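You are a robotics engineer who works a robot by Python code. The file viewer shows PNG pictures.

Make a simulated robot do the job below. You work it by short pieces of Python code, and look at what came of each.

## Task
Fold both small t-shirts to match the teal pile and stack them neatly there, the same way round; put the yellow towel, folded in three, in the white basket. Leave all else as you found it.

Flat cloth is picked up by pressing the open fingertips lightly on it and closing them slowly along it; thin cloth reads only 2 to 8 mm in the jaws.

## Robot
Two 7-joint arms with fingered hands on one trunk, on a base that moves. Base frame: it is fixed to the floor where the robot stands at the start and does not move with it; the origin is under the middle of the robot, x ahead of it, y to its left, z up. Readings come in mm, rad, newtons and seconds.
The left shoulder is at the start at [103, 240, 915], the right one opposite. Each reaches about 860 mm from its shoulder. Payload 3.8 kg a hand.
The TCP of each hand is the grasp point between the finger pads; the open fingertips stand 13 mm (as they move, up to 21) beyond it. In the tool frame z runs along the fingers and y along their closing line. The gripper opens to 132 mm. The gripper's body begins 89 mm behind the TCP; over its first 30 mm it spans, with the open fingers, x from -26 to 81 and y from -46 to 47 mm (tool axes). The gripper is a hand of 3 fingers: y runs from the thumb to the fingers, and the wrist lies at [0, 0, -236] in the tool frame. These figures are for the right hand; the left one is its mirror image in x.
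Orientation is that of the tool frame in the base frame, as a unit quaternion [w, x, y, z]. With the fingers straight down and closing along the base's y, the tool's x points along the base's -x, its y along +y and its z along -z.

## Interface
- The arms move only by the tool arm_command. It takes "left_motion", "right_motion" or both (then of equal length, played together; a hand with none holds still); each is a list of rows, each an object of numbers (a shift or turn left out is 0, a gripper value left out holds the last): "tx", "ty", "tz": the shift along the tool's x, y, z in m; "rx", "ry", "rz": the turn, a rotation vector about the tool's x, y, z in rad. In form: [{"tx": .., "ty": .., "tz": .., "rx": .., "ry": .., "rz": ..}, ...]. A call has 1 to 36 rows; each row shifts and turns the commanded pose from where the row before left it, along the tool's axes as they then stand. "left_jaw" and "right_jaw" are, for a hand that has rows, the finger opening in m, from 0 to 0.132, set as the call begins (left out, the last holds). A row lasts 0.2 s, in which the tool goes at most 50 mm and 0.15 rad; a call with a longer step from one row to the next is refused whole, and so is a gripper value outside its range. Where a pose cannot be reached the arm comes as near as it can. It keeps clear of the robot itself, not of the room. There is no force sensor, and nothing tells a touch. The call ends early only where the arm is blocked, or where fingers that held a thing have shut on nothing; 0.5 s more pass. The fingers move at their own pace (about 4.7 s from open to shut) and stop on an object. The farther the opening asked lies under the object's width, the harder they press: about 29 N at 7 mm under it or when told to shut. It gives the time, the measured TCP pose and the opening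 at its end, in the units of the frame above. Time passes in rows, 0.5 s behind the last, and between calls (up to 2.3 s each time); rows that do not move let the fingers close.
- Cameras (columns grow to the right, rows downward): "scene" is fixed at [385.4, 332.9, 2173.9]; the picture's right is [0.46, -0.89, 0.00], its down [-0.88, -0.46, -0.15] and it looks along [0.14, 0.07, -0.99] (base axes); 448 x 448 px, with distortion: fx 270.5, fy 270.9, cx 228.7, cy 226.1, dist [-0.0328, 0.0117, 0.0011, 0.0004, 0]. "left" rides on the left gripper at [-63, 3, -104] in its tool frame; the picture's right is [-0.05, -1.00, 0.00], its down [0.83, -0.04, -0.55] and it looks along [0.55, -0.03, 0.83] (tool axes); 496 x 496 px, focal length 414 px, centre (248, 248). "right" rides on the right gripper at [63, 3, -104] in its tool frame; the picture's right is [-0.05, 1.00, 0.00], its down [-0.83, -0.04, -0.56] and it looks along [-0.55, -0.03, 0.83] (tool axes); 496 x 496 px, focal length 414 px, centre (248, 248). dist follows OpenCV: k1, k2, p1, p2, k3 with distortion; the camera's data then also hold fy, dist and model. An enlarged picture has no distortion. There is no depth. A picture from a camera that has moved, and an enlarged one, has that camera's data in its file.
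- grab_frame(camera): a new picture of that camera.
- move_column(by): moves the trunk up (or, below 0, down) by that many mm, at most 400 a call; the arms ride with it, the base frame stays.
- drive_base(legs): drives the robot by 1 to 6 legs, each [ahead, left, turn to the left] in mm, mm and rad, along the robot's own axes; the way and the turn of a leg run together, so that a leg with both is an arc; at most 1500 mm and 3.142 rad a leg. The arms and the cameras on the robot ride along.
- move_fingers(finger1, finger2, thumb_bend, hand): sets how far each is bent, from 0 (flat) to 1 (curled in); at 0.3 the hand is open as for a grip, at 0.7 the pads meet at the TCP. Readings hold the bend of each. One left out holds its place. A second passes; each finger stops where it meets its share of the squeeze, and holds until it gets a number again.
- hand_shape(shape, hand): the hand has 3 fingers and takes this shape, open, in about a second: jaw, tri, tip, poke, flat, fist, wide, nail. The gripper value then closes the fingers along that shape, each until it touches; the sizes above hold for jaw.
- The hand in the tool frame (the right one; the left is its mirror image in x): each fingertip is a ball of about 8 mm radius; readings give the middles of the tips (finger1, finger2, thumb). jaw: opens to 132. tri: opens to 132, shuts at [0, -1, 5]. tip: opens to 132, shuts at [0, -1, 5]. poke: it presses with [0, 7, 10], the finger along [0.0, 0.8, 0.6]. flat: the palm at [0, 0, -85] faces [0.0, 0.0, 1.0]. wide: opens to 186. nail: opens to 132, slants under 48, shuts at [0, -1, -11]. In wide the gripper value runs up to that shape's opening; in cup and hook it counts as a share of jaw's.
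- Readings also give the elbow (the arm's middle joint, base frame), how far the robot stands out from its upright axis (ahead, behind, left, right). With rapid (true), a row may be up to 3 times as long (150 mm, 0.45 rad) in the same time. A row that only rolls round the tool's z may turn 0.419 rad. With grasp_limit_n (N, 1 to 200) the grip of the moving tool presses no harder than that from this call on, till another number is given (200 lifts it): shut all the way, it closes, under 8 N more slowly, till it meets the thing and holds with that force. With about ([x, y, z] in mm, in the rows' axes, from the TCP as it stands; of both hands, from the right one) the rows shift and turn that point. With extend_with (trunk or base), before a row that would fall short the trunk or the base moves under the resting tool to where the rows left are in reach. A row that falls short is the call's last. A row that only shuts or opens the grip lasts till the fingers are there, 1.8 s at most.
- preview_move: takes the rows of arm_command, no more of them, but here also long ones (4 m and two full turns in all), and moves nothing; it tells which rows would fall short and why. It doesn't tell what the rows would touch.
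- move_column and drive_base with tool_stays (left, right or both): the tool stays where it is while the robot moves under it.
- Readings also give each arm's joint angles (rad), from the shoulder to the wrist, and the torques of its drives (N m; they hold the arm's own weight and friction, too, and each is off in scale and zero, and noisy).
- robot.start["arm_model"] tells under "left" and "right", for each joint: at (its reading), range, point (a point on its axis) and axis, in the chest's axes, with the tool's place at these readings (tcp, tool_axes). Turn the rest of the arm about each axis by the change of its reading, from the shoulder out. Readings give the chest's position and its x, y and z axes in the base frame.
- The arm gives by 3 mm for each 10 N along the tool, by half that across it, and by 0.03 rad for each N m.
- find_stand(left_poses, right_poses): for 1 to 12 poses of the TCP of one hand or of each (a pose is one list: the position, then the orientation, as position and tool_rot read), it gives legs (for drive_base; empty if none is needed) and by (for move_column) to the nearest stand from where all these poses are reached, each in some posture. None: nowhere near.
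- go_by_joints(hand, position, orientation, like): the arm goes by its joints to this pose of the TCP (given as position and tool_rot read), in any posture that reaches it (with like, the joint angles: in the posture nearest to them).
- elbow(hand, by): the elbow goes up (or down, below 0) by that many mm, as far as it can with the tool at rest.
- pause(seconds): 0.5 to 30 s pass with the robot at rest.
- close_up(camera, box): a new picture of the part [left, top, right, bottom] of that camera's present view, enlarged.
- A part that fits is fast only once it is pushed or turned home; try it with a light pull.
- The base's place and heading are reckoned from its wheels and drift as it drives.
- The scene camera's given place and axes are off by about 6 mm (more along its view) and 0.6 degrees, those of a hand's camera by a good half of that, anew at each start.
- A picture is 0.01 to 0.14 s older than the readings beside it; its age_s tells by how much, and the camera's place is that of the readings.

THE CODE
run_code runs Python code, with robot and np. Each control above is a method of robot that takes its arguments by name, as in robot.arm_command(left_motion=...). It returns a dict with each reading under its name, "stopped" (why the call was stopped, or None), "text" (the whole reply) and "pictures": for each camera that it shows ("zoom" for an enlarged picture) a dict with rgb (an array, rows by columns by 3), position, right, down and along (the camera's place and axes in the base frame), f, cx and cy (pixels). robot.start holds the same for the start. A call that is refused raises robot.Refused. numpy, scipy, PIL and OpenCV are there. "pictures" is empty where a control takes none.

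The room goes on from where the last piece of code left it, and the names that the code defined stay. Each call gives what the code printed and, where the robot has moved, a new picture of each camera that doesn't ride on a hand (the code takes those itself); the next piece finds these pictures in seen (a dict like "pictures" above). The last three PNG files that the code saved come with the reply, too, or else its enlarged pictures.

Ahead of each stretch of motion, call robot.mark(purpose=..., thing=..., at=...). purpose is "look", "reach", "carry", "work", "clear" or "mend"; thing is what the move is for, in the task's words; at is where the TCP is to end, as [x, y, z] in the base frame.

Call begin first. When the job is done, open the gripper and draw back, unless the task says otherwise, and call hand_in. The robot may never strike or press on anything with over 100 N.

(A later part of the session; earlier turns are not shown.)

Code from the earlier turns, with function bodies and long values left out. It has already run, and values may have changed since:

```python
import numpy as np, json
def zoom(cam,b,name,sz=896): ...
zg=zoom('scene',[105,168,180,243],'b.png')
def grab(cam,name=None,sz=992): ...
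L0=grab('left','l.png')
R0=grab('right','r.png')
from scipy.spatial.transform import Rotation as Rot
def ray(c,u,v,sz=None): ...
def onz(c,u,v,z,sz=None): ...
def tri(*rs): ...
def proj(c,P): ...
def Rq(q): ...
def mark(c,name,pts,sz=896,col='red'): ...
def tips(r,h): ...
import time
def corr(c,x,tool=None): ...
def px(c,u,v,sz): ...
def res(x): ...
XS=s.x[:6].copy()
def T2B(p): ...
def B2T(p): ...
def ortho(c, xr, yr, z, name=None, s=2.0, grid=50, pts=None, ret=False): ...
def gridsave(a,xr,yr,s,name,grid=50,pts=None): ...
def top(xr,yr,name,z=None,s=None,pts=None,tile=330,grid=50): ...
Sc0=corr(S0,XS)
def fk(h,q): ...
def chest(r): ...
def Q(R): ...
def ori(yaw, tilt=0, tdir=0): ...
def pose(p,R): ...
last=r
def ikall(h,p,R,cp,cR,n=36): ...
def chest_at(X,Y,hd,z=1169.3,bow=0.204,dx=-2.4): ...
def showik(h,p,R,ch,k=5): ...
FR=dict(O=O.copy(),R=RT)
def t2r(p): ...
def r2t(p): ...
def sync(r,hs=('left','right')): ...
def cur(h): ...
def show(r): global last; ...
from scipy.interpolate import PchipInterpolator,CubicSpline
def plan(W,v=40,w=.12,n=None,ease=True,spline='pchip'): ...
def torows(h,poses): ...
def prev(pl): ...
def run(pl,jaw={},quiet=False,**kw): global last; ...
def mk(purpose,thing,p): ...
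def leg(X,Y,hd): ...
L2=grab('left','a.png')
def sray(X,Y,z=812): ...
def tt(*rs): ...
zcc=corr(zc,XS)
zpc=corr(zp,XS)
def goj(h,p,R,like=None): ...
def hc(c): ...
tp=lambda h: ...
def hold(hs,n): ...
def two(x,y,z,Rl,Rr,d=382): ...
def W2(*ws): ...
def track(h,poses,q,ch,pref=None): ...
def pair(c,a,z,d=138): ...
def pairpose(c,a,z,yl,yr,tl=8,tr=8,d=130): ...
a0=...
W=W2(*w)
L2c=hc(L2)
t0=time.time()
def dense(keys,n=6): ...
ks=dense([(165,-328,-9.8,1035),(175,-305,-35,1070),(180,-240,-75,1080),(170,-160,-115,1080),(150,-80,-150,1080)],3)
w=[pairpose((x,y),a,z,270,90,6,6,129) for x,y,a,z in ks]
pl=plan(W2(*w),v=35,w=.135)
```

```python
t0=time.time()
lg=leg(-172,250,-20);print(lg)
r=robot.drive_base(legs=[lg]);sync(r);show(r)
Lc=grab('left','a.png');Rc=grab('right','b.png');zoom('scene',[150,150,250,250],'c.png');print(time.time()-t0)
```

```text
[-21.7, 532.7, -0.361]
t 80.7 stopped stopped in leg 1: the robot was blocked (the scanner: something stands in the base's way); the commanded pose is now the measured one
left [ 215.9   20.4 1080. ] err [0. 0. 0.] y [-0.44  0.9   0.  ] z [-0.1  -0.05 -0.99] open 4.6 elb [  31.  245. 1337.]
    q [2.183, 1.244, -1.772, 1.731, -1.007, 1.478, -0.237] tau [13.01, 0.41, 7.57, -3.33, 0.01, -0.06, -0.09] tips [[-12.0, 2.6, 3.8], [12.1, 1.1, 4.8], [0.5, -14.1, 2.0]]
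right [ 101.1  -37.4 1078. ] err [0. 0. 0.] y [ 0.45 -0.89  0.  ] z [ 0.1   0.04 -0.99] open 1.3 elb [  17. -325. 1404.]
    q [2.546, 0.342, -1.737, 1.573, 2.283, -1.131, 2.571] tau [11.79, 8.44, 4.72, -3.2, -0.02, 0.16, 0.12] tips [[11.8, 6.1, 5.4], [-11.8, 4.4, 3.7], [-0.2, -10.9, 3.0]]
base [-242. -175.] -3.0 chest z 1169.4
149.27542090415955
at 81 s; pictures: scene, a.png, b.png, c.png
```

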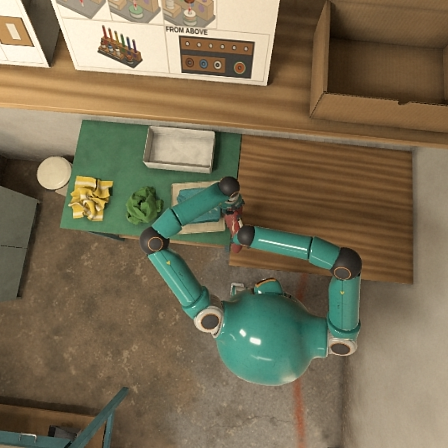

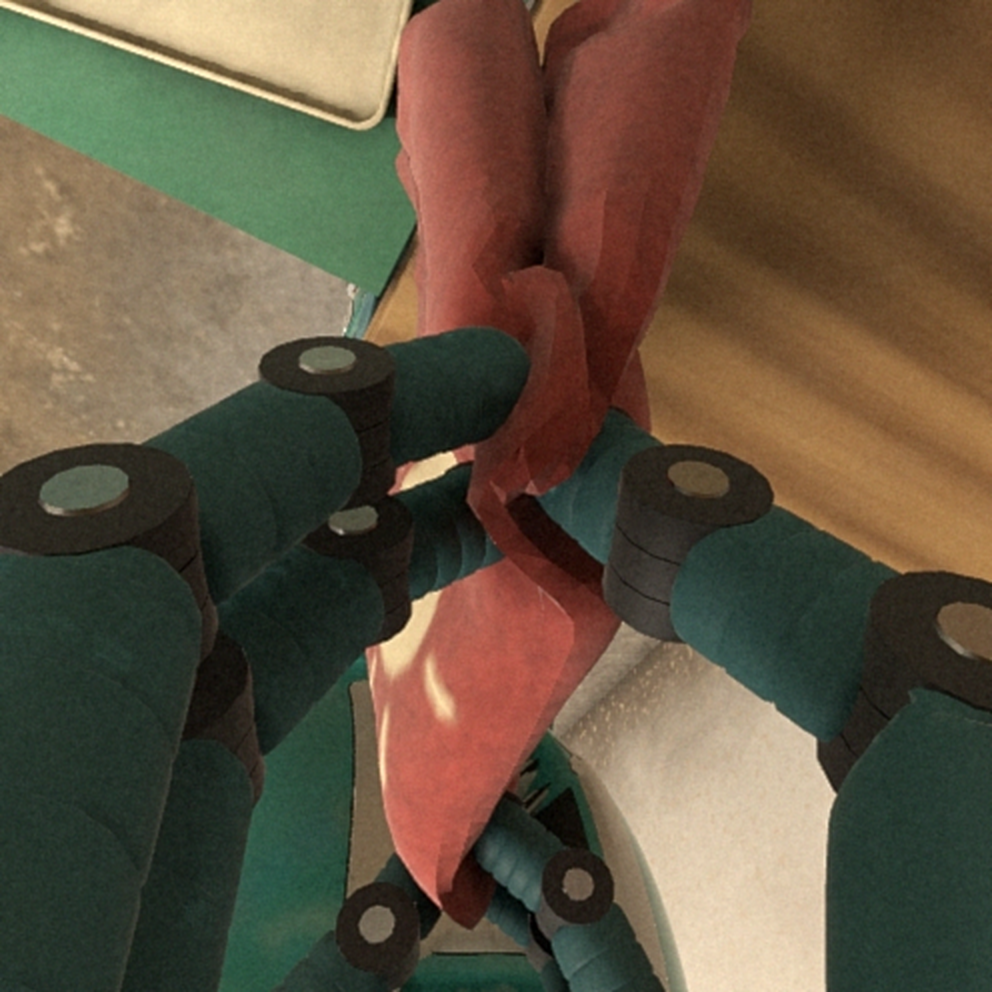

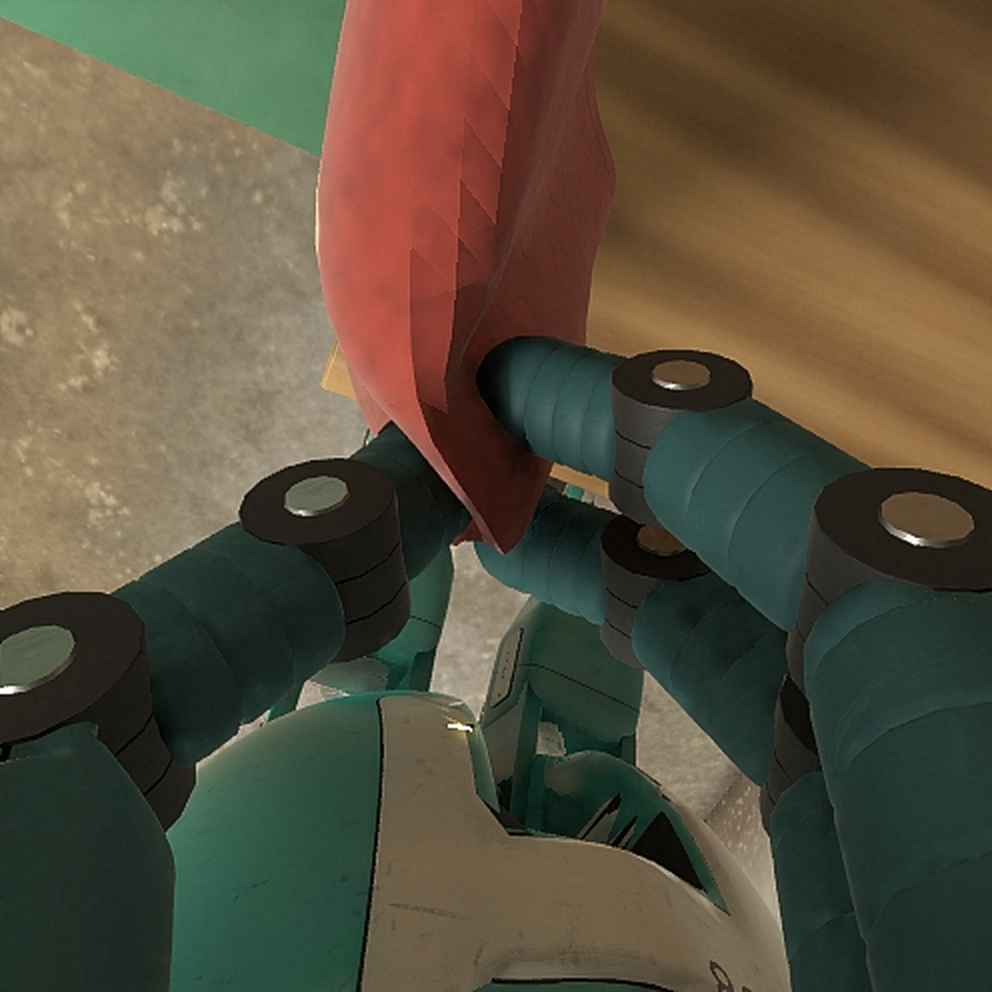

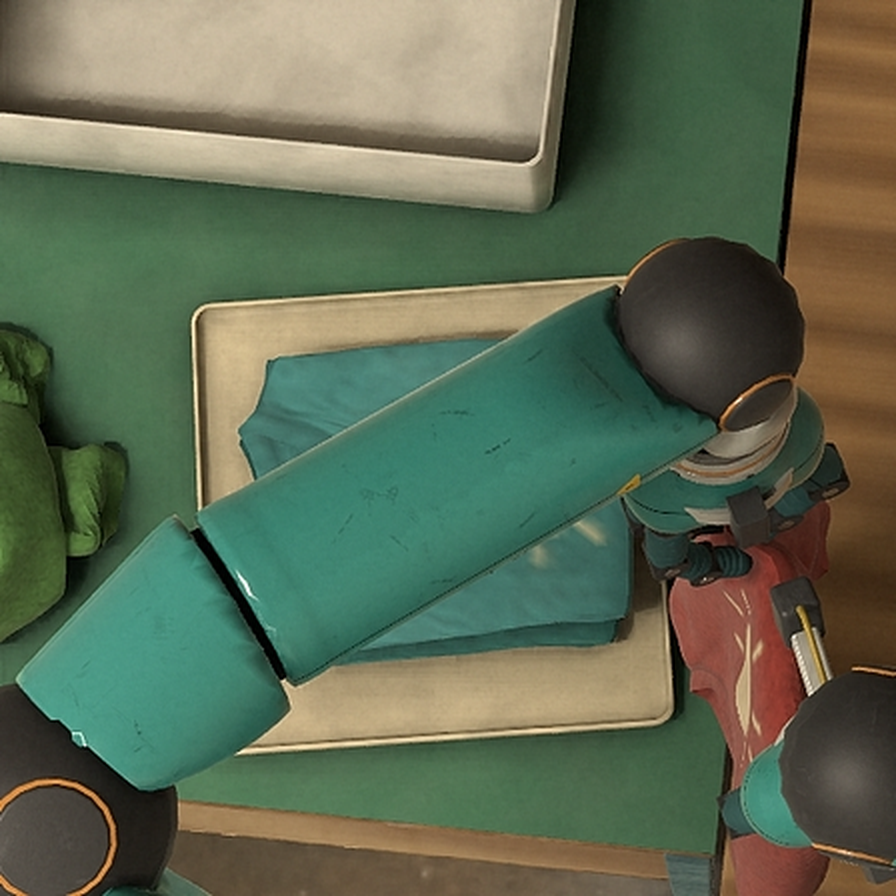

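```python
for n,uv in dict(legFL=(712,62),greenlegF=(768,128),legBL=(790,322),legFR=(130,356),legBR=(272,540)).items(): print(n,B2T(onz(R0,*uv,0,992)).round())
print('shelf',B2T(onz(R0,820,180,150,992)).round(),B2T(onz(R0,820,180,250,992)).round())
print('green legs',B2T(onz(Sc0,372,714,0,1344)).round(),B2T(onz(Sc0,680,752,0,1344)).round(),'low shelf',B2T(onz(Sc0,500,722,200,1344)).round())
print('bench behind',B2T(onz(Sc0,380,1165,0,1344)).round(),B2T(onz(Sc0,380,1165,800,1344)).round(),B2T(onz(L0,368,728,0,992)).round(),'box',B2T(onz(L0,698,835,300,992)).round(),B2T(onz(L0,505,872,300,992)).round())
print('cabinet',B2T(onz(Sc0,120,608,0,1344)).round(),B2T(onz(Sc0,62,892,0,1344)).round(),'bin',B2T(onz(Sc0,165,518,400,1344)).round())
print(last['text'])
```

```text
legFL [ 27. -19.   0.]
greenlegF [128.  24.   0.]
legBL [396. -14.   0.]
legFR [  35. -904.    0.]
legBR [ 408. -906.    0.]
shelf [163.  32. 150.] [126.   8. 250.]
green legs [146. 878.   0.] [127.  37.   0.] low shelf [142. 479. 200.]
bench behind [-977.  683.    0.] [-625.  431.  800.] [-993.  702.    0.] box [-1070.   139.   300.] [-1069.   452.   300.]
cabinet [ 370. 1637.    0.] [-405. 1632.    0.] bin [ 519. 1275.  400.]
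clock: 80.7
left_position: [609.7, 449.6, 1080.0]
left_tool_rot: [-0.049, -0.41, 0.91, -0.021]
left_opening: 4.6
left_shape: jaw
left_bend: [0.73, 0.73, 0.65]
left_fingertips: [[-12.0, 2.6, 3.8], [12.1, 1.1, 4.8], [0.5, -14.1, 2.0]]
left_joint angles: [2.183, 1.244, -1.772, 1.731, -1.007, 1.478, -0.237]
left_joint torques: [13.01, 0.41, 7.57, -3.33, 0.01, -0.06, -0.09]
left_elbow: [352.9, 587.1, 1336.9]
right_position: [525.5, 352.4, 1078.0]
right_tool_rot: [-0.02, 0.909, 0.414, 0.049]
right_opening: 1.3
right_shape: jaw
right_bend: [0.71, 0.72, 0.69]
right_fingertips: [[11.8, 6.1, 5.4], [-11.8, 4.4, 3.7], [-0.2, -10.9, 3.0]]
right_joint angles: [2.546, 0.342, -1.737, 1.573, 2.283, -1.131, 2.571]
right_joint torques: [11.79, 8.44, 4.72, -3.2, -0.02, 0.16, 0.12]
right_elbow: [556.8, 54.0, 1404.0]
trunk travel left (down, up): [-465.0, 17.0]
robot x, y, heading: [259.9, 94.9, 0.337]
stands out: [540.0, 280.0, 510.0, 300.0]
chest position: [256.9, 95.5, 1169.4]
chest axes: [[0.9244, 0.3238, -0.2015], [-0.3305, 0.9438, 0.0], [0.1901, 0.0666, 0.9795]]
stopped in leg 1: the robot was blocked (the scanner: something stands in the base's way); the commanded pose is now the measured one
at 81 s; pictures: none, as the robot has not moved
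```

```python
t0=time.time()
def legs(*tg):
    b=list(last['robot x, y, heading']);out=[]
    for X,Y,hd in tg:
        t=t2r([X,Y,0]);th=np.radians(hd)+FR['R'].as_rotvec()[2]-b[2]
        d=Rot.from_rotvec([0,0,-b[2]]).apply([t[0]-b[0],t[1]-b[1],0])[:2]
        V=np.eye(2) if abs(th)<1e-4 else np.array([[np.sin(th),-(1-np.cos(th))],[1-np.cos(th),np.sin(th)]])/th
        a=np.linalg.solve(V,d);out.append([round(float(a[0]),1),round(float(a[1]),1),round(float(th),4)]);b=[t[0],t[1],b[2]+th]
    return out
lg=legs((-325,-20,-8),(-198,240,-20));print(lg)
r=robot.drive_base(legs=lg);sync(r);show(r)
Lc=grab('left','a.png');Rc=grab('right','b.png');zoom('scene',[150,150,250,250],'c.png');print(time.time()-t0)
```

```text
[[-97.0, 146.0, -0.0865], [60.4, 283.5, -0.2094]]
t 85.7 stopped None
left [ 298.7  301.2 1079.8] err [0. 0. 0.] y [-0.17  0.99 -0.  ] z [-0.1  -0.02 -0.99] open 4.6 elb [ 186.  569. 1337.]
    q [2.183, 1.244, -1.772, 1.731, -1.007, 1.478, -0.237] tau [13.05, 0.44, 7.57, -3.39, 0.01, -0.08, -0.09] tips [[-12.0, 2.6, 3.8], [12.1, 1.1, 4.8], [0.5, -14.1, 2.0]]
right [ 172.2  278.9 1077.9] err [0. 0. 0.] y [ 0.17 -0.98  0.  ] z [ 0.1   0.01 -0.99] open 1.3 elb [   9.   26. 1404.]
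    q [2.546, 0.342, -1.737, 1.573, 2.283, -1.131, 2.571] tau [11.81, 8.49, 4.71, -3.69, -0.02, 0.05, 0.07] tips [[11.8, 6.1, 5.4], [-11.8, 4.4, 3.7], [-0.2, -10.9, 3.0]]
base [-197.  249.] -19.7 chest z 1169.5
191.29763221740723
at 87 s; pictures: scene, a.png, b.png, c.png
```

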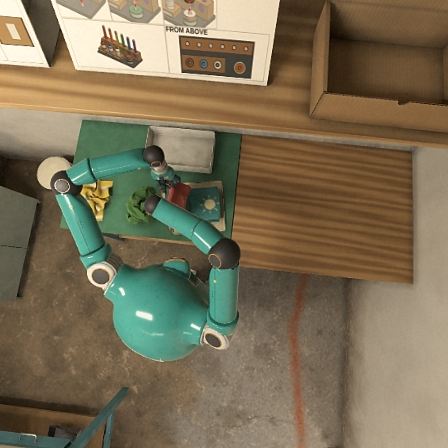

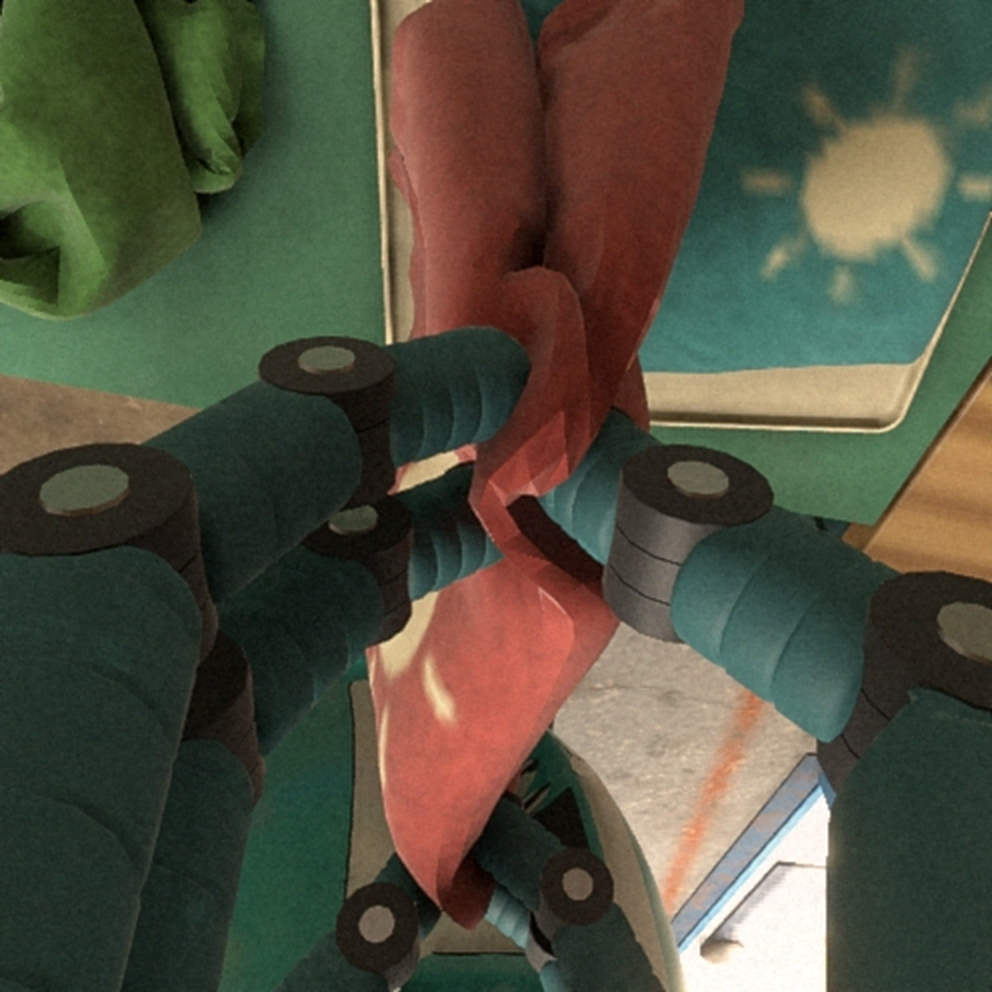

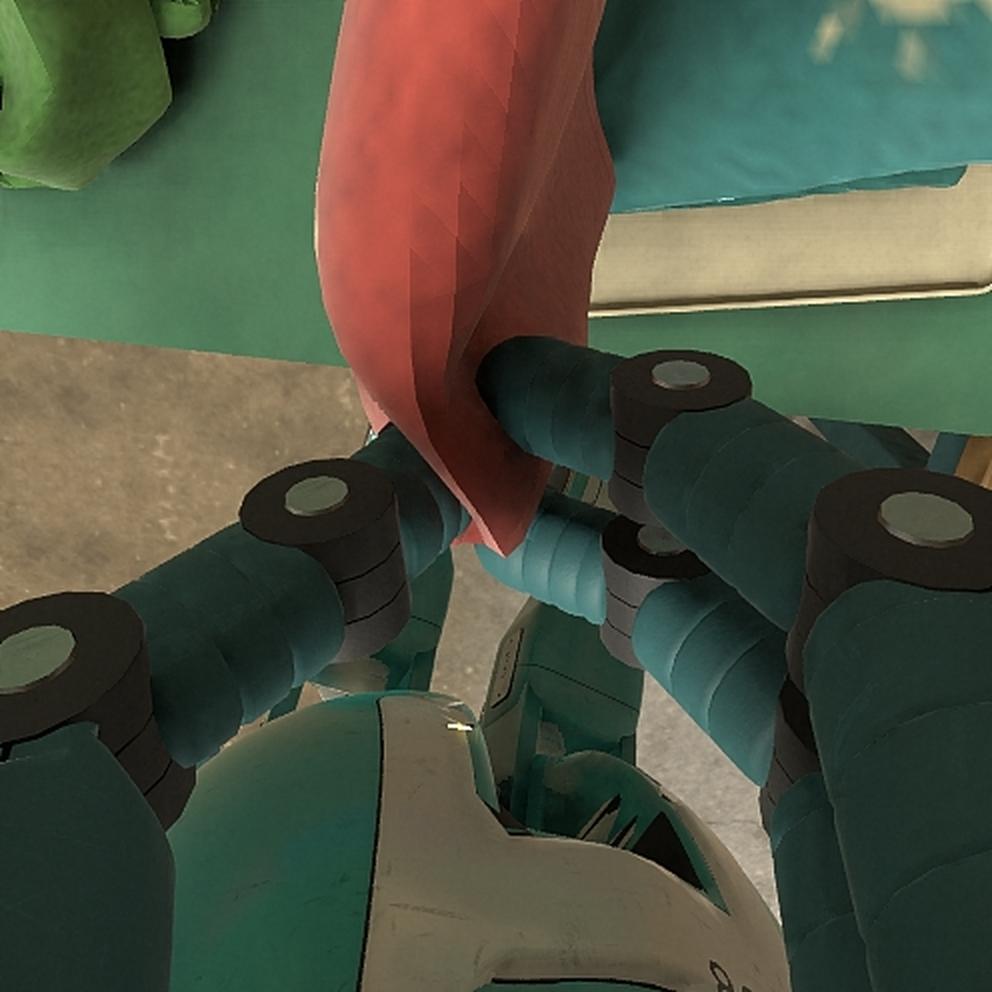

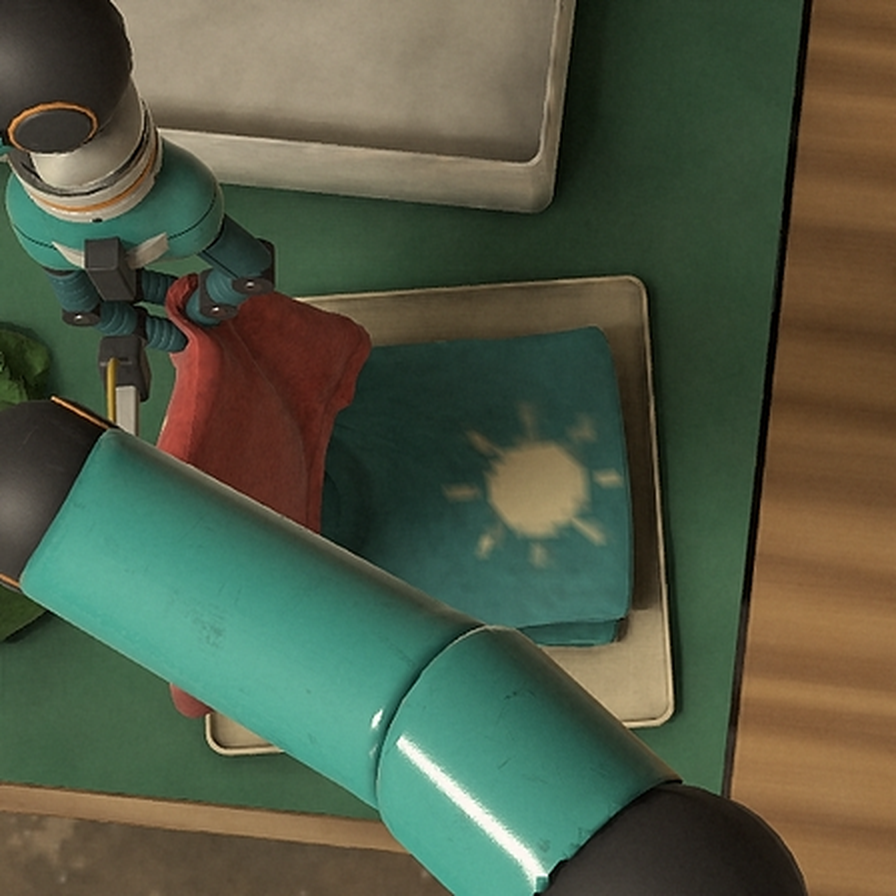

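```python
Lh,Rh=hc(Lc),hc(Rc)
print('ray near',tt(ray(Lh,841,298,992),ray(Rh,914,78,992)),tt(ray(Lh,768,276,992),ray(Rh,818,58,992)))
for z in(830,840,850):
    print(z)
    for c,a,b in[(Lh,(877,186),(598,437)),(Lh,(841,298),(600,540)),(Lh,(908,57),(581,320)),(Lh,(745,181),(472,441)),(Lh,(921,359),(716,606)),(Rh,(914,78),(600,540))]:
        pa=B2T(onz(c,*a,z,992));pb=B2T(onz(zpc,*b,z,896));print('  ',pb[:2].round(),(pa-pb)[:2].round(1))
print('tray',(B2T(onz(Lh,897,424,812,992))-B2T(onz(zpc,774,746,812,896))).round(1),'gFR',(B2T(onz(Lh,878,524,801,992))-B2T(onz(zcc,416,364,801,896))).round(1))
print('edge',[B2T(onz(c,u,v,801,992)).round()[:2] for c,u,v in[(Lh,0,377),(Lh,190,405),(Rh,0,331),(Rh,340,367),(Rh,960,433)]],B2T(onz(zcc,416,364,801,896)).round(),B2T(onz(corr(zg,XS),300,797,801,896)).round())
```

```text
ray near (array([237.4, 127.3, 828.5]), [1.5, 1.5]) (array([239.8, 164.9, 827.8]), [0.5, 0.5])
830
   [294. 129.] [-6.9 10.5]
   [250. 123.] [-11.6   6.9]
   [345. 142.] [-11.2  10.3]
   [287. 182.] [-9.8 10.9]
   [226.  71.] [-8.6  7.2]
   [250. 123.] [-11.9   3.6]
840
   [292. 128.] [-2.1 16.5]
   [248. 122.] [-5.7 13.2]
   [342. 141.] [-7.4 16.1]
   [285. 181.] [-4.8 15.8]
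   [224.  70.] [-2.3 14.6]
   [248. 122.] [-10.3   8.9]
850
   [290. 127.] [ 2.6 22.6]
   [246. 121.] [ 0.1 19.5]
   [340. 139.] [-3.6 21.9]
   [283. 179.] [ 0.2 20.7]
   [222.  70.] [ 4. 22.]
   [246. 121.] [-8.7 14.3]
tray [-0.2 16.2  0. ] gFR [-2.8 14.7  0. ]
edge [array([ 88., 526.]), array([ 92., 427.]), array([ 82., 508.]), array([ 84., 346.]), array([87., 34.])] [ 99.   8. 801.] [102. 525. 801.]
at 87 s; pictures: none, as the robot has not moved
```

```python
t0=time.time()
def refit(dxy,at,ddeg=0):
    """told-minus-true offset dxy seen at table point 'at', heading error ddeg"""
    at=np.array([at[0],at[1],0.]);pt=t2r(at+[dxy[0],dxy[1],0]);FR['R']=FR['R']*Rot.from_rotvec([0,0,np.radians(ddeg)]);FR['O']=pt-FR['R'].apply(at)
refit((-6,12),(250,130),0.7)
print(cur('left')[0],cur('right')[0])
PC=np.array([287,178.]);PA=-168.5;PU=np.array([np.sin(np.radians(11.5)),-np.cos(np.radians(11.5))])
def lean(R,deg,tdir):
    d=np.array([np.cos(np.radians(tdir)),np.sin(np.radians(tdir)),0]);return Rot.from_rotvec(np.cross([0,0,-1.],d)*np.radians(deg))*R
def laypose(s,z,tl,tr,ln,d=126,off=0,yl=270,yr=90):
    c=PC+s*PU+off*np.array([-PU[1],PU[0]]);a,b=pairpose(c,PA,z,yl,yr,tl,tr,d)
    return (a[0],lean(a[1],ln,101.5)),(b[0],lean(b[1],ln,101.5))
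w=[laypose(-140,1062,6,6,0),laypose(-138,1038,5,7,0),laypose(-98,1020,4,8,2),laypose(-5,945,1,11,6),laypose(45,897,-1,12,8),laypose(62,880,-2,13,8)]
print('with sweep:',end=' ');prev(plan(W2(*w,laypose(105,878,-2,13,8)),v=28))
pl=plan(W2(*w),v=24)
if prev(pl):
    run(pl);Lc=grab('left','a.png');Rc=grab('right','b.png');top([100,460],[0,380],'c.png',z=860,grid=20);print(time.time()-t0)
```

```text
[ 306.60703915  288.48322359 1079.8       ] [ 179.87089215  267.74945784 1077.9       ]
with sweep: 16 rows: every row is in reach
16 rows: every row is in reach
t 91.0 stopped None
left [360.9 130.1 880.1] err [-0.2  0.3  0.1] y [-0.2   0.97  0.14] z [ 0.    0.14 -0.99] open 4.8 elb [ 239.  347. 1221.]
    q [1.888, 0.522, -1.857, 1.117, -1.213, 1.297, -0.131] tau [18.1, 3.58, 6.24, -2.78, -0.07, -0.04, -0.07] tips [[-12.0, 2.6, 3.8], [12.1, 1.1, 4.8], [0.5, -14.1, 2.0]]
right [238.4 104.8 880.8] err [0.7 0.2 0.8] y [ 0.19 -0.97 -0.14] z [ 0.2   0.18 -0.96] open 1.3 elb [  47. -107. 1307.]
    q [2.164, 0.571, -2.119, 1.785, 1.836, -0.546, 2.48] tau [14.41, 5.82, 5.16, -2.03, -0.03, 0.18, 0.05] tips [[11.8, 6.1, 5.4], [-11.8, 4.4, 3.7], [-0.2, -10.9, 3.0]]
base [-189.  243.] -20.4 chest z 1168.7
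138.95006895065308
at 91 s; pictures: scene, a.png, b.png, c.png
```

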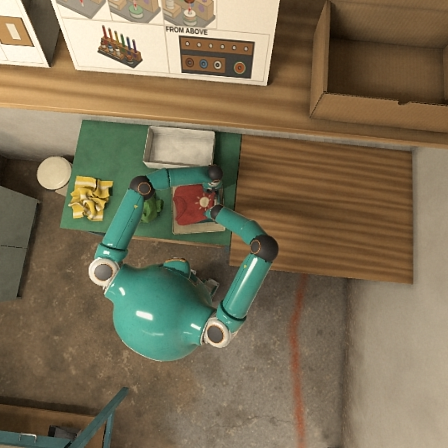

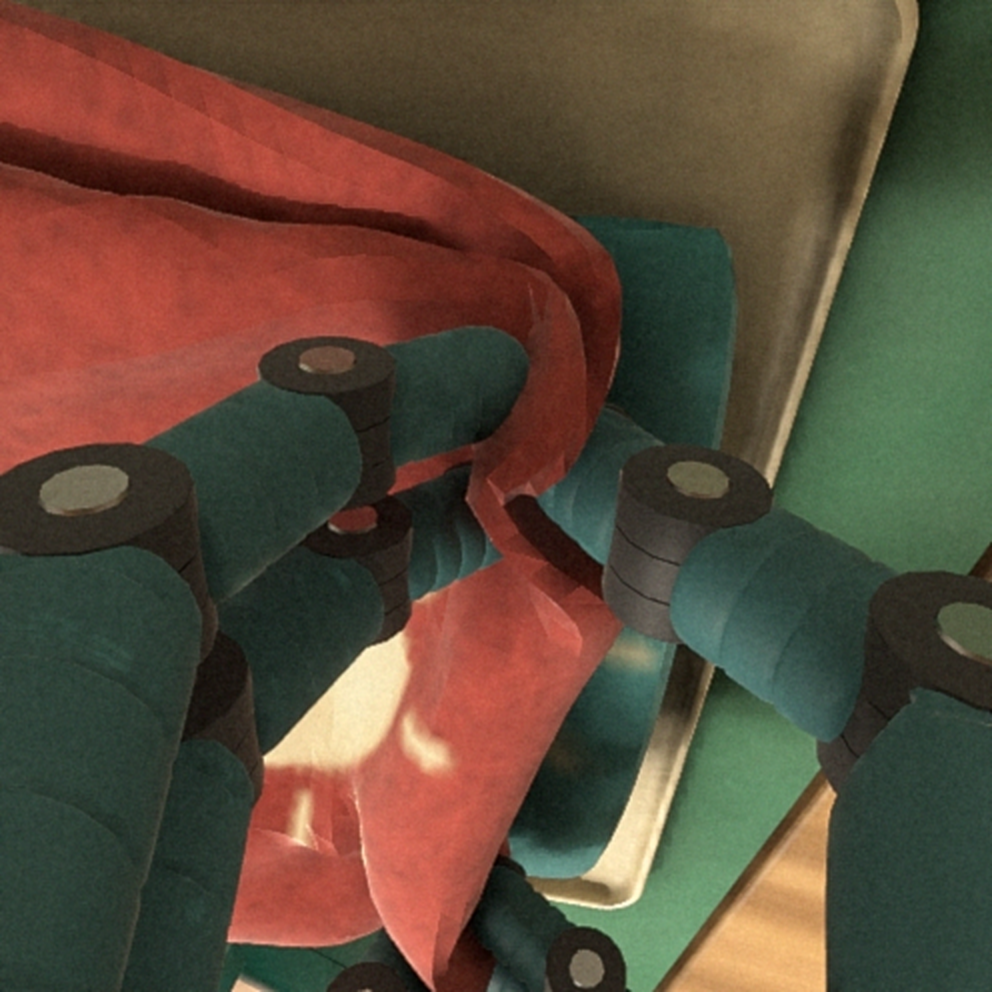

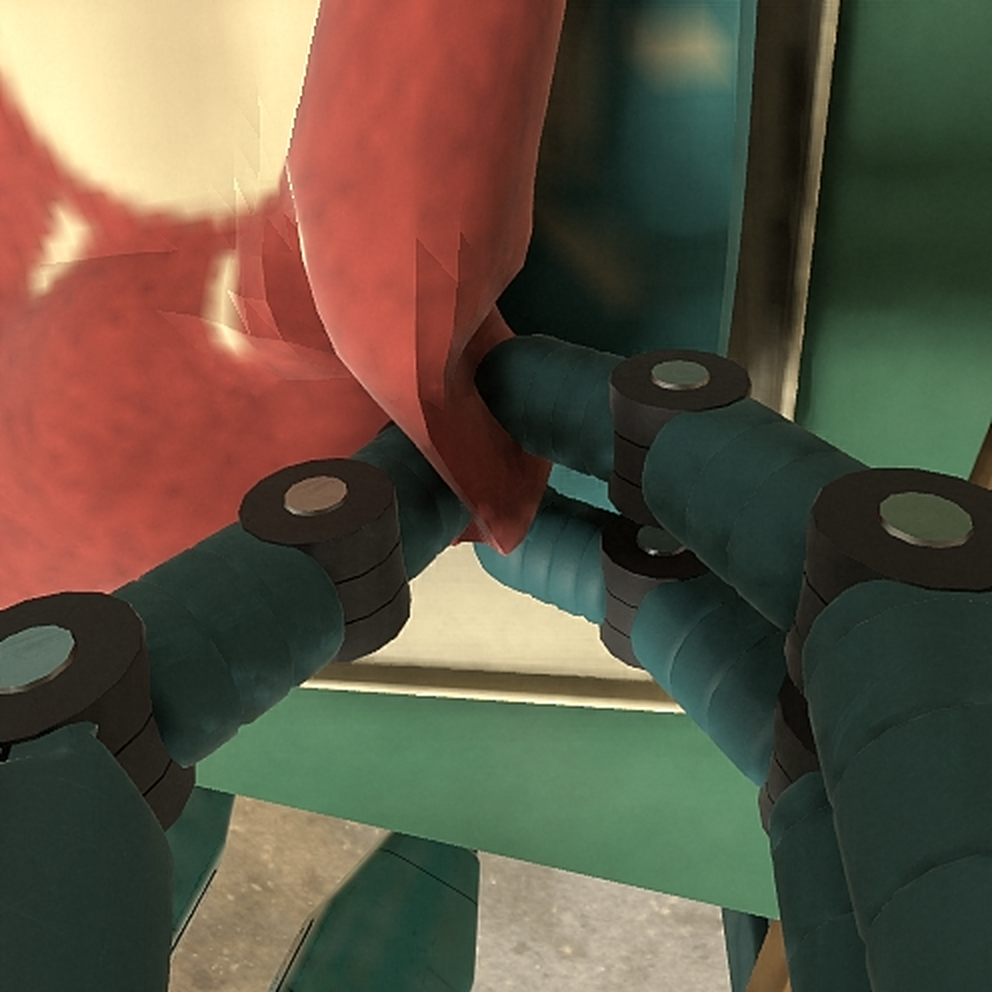

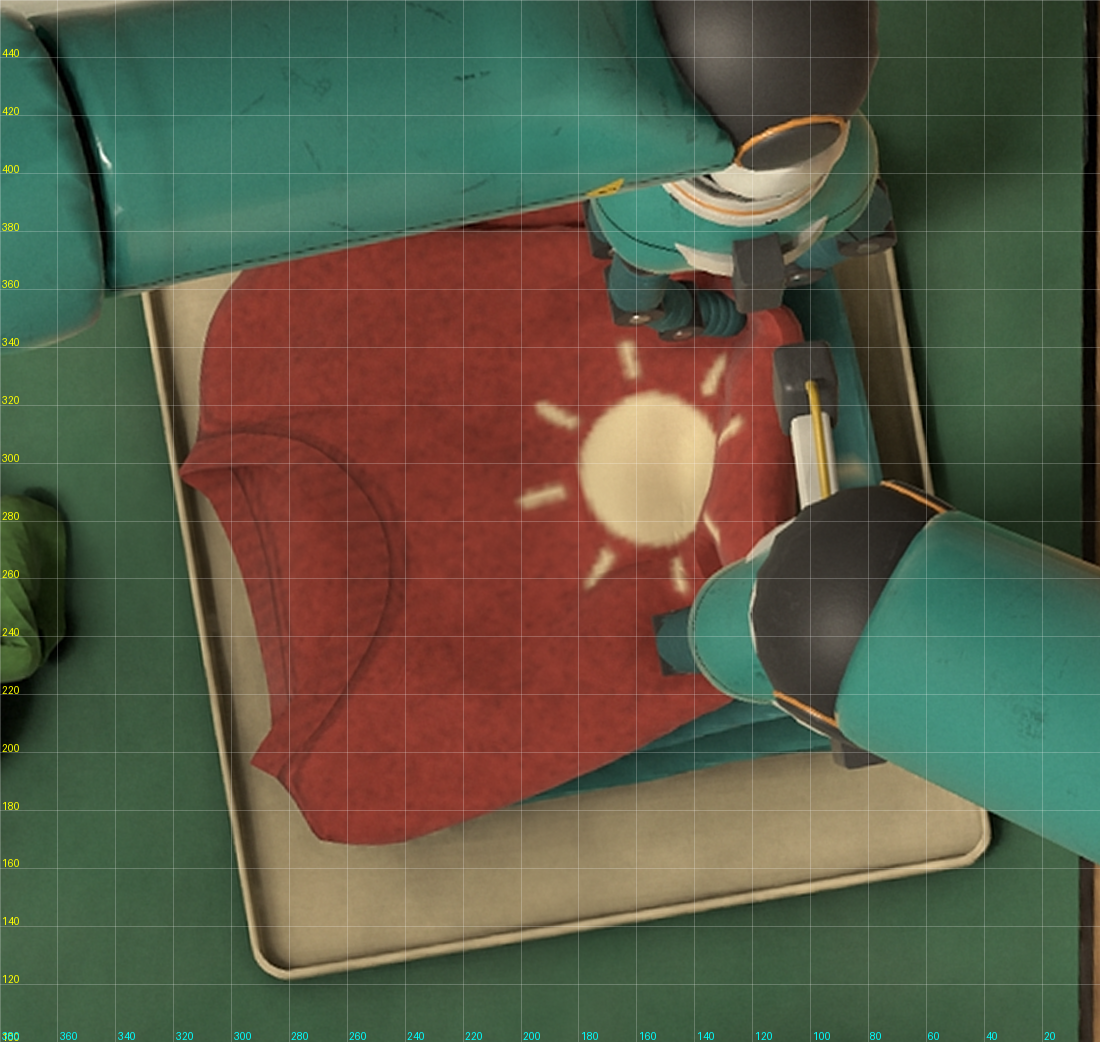

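```python
t0=time.time()
pl=plan(W2(laypose(76,878,-2,13,8,off=-7)),n=3)
run(pl,quiet=True)
seq=[(77,877),(78,877),(81,877),(86,877),(93,877),(101,877),(108,879),(112,890),(110,915),(104,945)]
w=[laypose(s,z,-2,13,8,off=-7) for s,z in seq]
pl={'left':[a for a,b in w],'right':[b for a,b in w]};mk('clear','red t-shirt',w[-1][0][0])
if prev(pl):
    run(pl,jaw={'left':32,'right':32});Lc=grab('left','a.png');Rc=grab('right','b.png');top([100,460],[0,380],'c.png',z=860,grid=20);print(time.time()-t0)
```

```text
10 rows: every row is in reach
t 94.8 stopped None
left [362.4  87.7 945.1] err [-0.3  0.5  0.1] y [-0.2   0.97  0.14] z [ 0.    0.14 -0.99] open 32.6 elb [ 221.  310. 1240.]
    q [1.958, 0.415, -1.794, 0.913, -1.152, 1.449, -0.201] tau [17.85, 3.68, 5.21, -3.41, -0.05, 0.11, 0.04] tips [[-12.3, 23.6, 4.6], [11.9, 24.2, 5.1], [0.3, -25.8, 4.4]]
right [239.6  62.4 945.4] err [0.5 0.2 0.4] y [ 0.19 -0.97 -0.14] z [ 0.2   0.18 -0.96] open 33.5 elb [   9. -151. 1336.]
    q [2.21, 0.759, -2.051, 1.82, 1.967, -0.686, 2.283] tau [14.87, 4.0, 5.82, -1.93, 0.02, 0.38, 0.03] tips [[11.8, 24.7, 5.3], [-12.0, 24.4, 4.6], [0.3, -25.0, 4.8]]
base [-189.  243.] -20.4 chest z 1170.3
105.05208158493042
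at 95 s; pictures: scene, a.png, b.png, c.png
```

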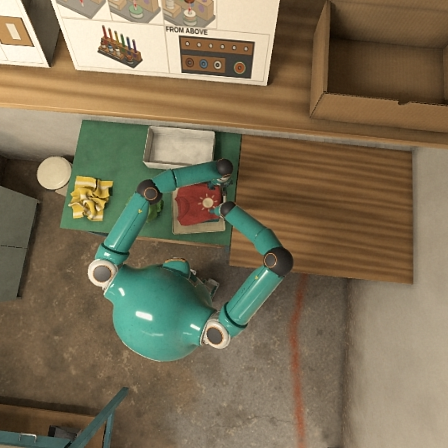

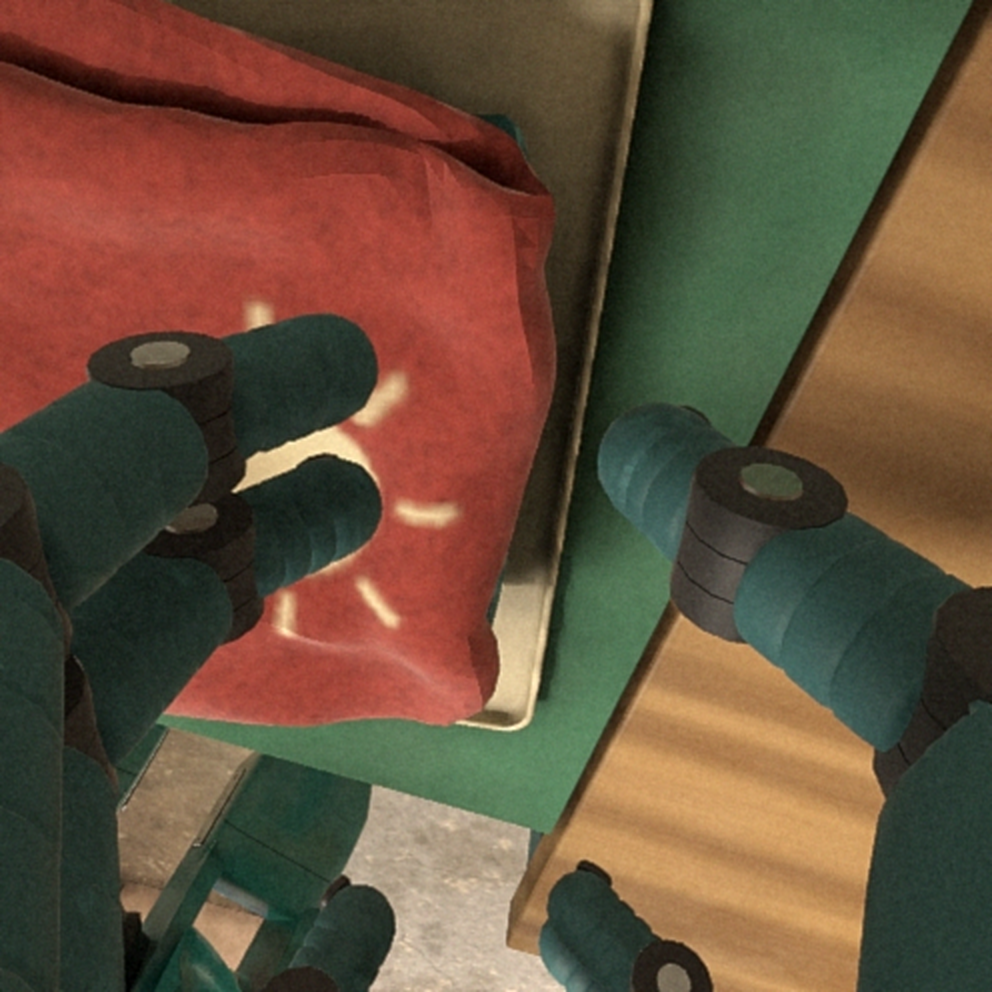

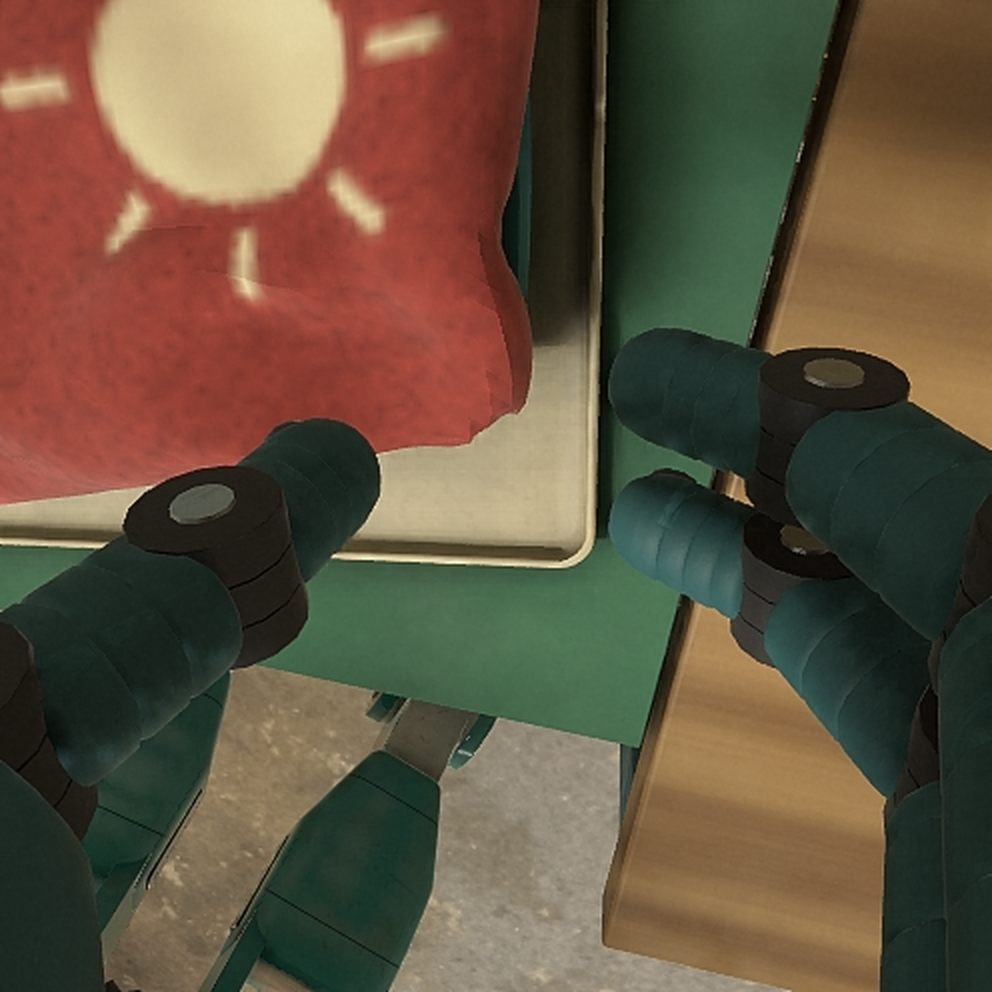

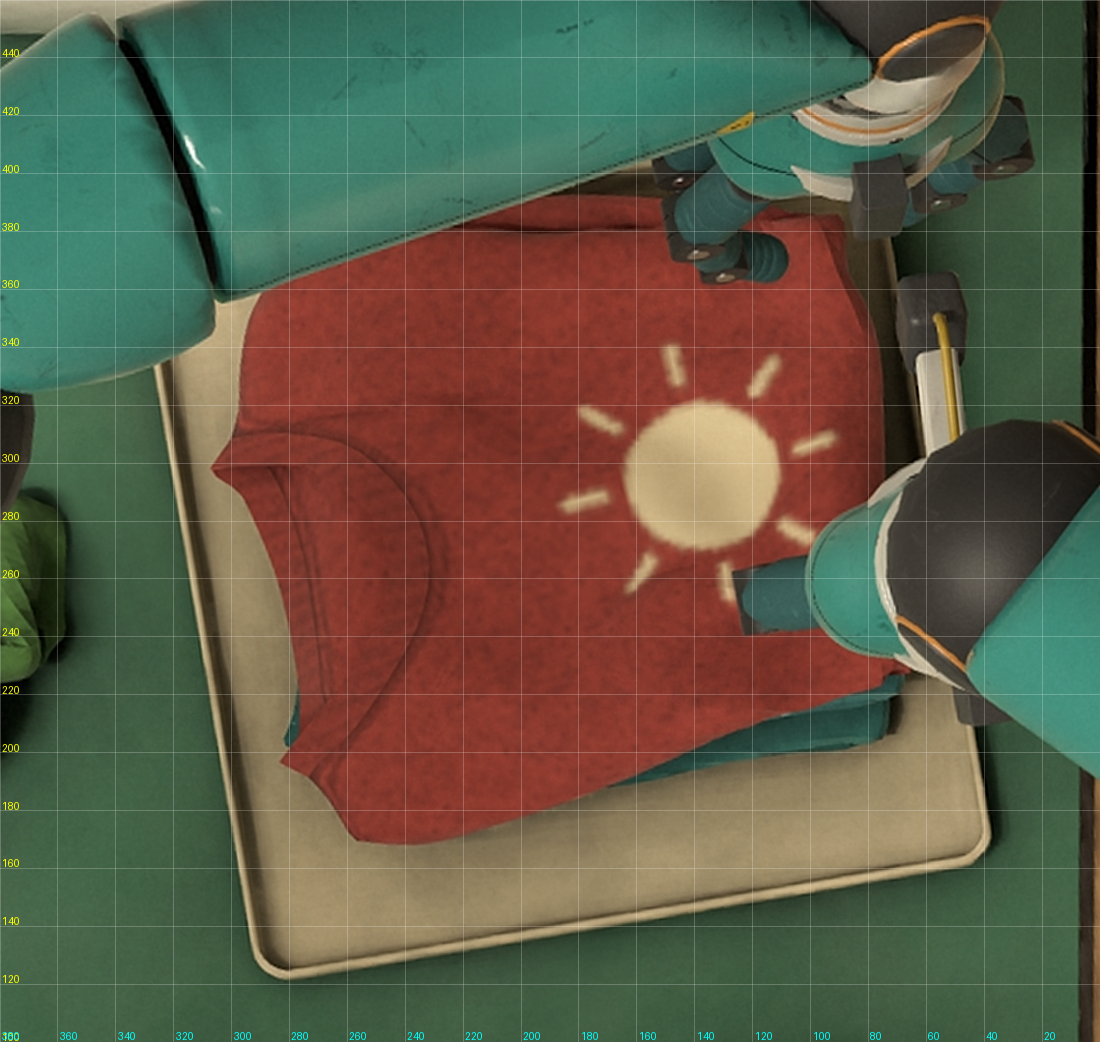

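```python
t0=time.time()
pl=plan({'left':[([330,250,1010],ori(130,0)),([250,440,1000],ori(180,0))],'right':[([190,0,1000],ori(-50)),([130,-70,1020],ori(0))]},v=45,w=.14)
mk('reach','green t-shirt',[260,460,850])
if prev(pl):
    run(pl,jaw={'left':60,'right':50});Lc=grab('left','a.png');top([100,460],[0,380],'c.png',z=860,grid=20);print(time.time()-t0)
```

```text
13 rows: every row is in reach
t 98.0 stopped None
left [ 250.2  440.1 1000.7] err [0.2 0.1 0.7] y [-1. -0. -0.] z [ 0.  0. -1.] open 59.6 elb [ 106.  694. 1302.]
    q [2.251, 1.758, -2.054, 2.241, -1.325, 1.328, 1.161] tau [7.72, -2.35, 7.11, -2.26, 0.04, 0.04, -0.12] tips [[-12.4, 37.7, 4.8], [11.8, 37.7, 4.8], [-0.1, -38.4, 4.5]]
right [ 130.8  -70.5 1020.9] err [ 0.8 -0.5  0.9] y [1. 0. 0.] z [ 0.  0. -1.] open 50.5 elb [ -97. -243. 1344.]
    q [2.218, 1.206, -1.883, 2.032, 1.972, -1.232, 0.747] tau [12.01, 1.03, 6.24, -2.29, 0.06, 0.05, 0.11] tips [[12.4, 33.1, 5.5], [-12.3, 33.0, 5.6], [-0.8, -34.3, 3.9]]
base [-189.  243.] -20.4 chest z 1170.4
6.9977967739105225
at 98 s; pictures: scene, a.png, c.png
```

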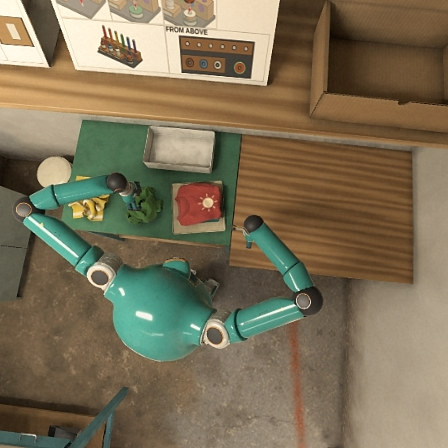

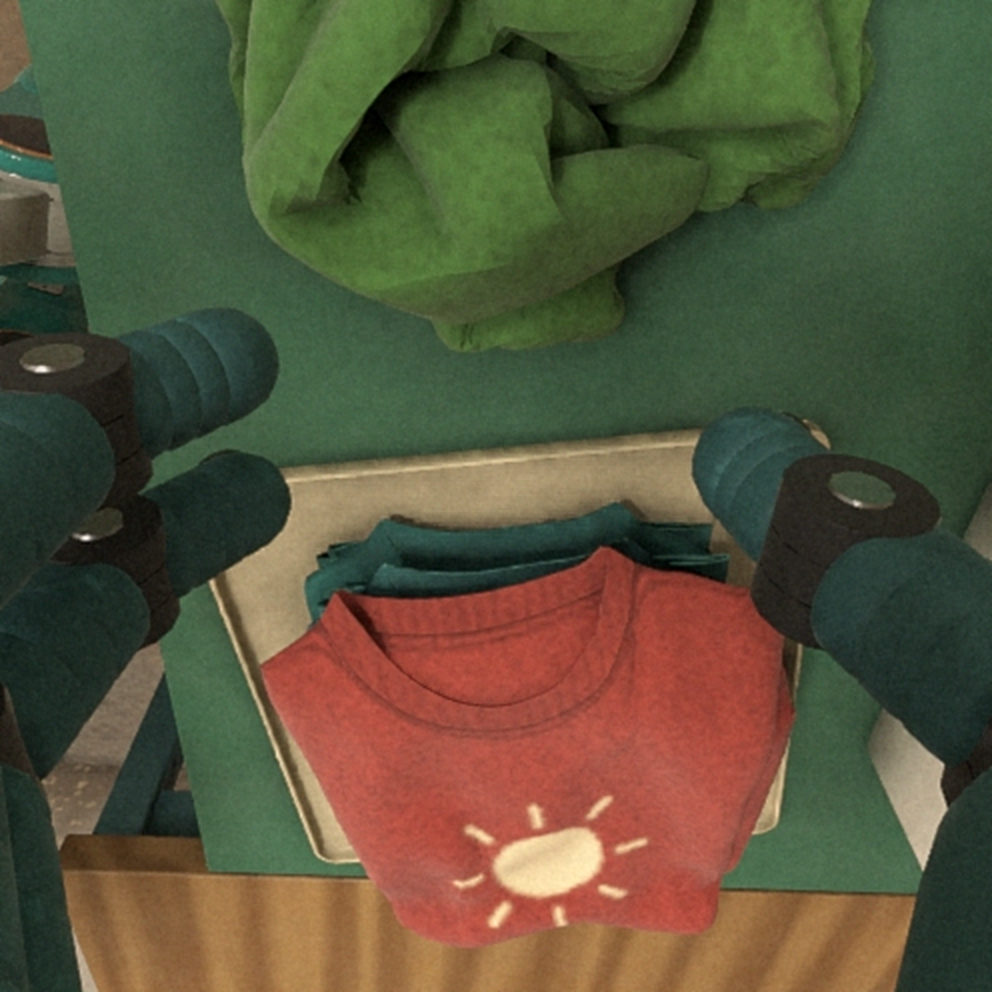

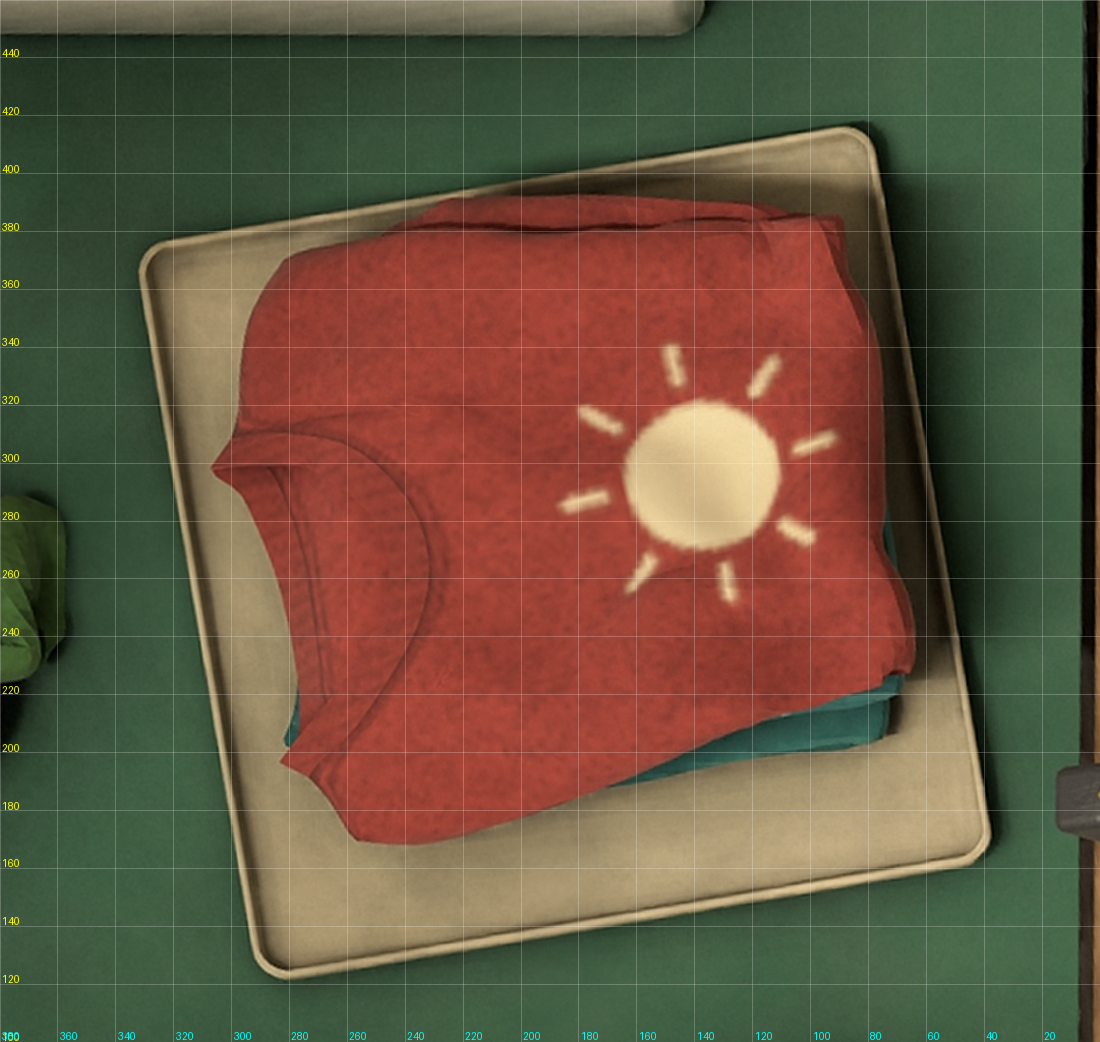

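```python
zq=corr(zoom('scene',[160,168,235,243],'a.png'),XS);Lh=hc(Lc)
zoom('left',[110,230,410,496],'b.png');
```

```text
at 98 s; pictures: a.png, b.png
```

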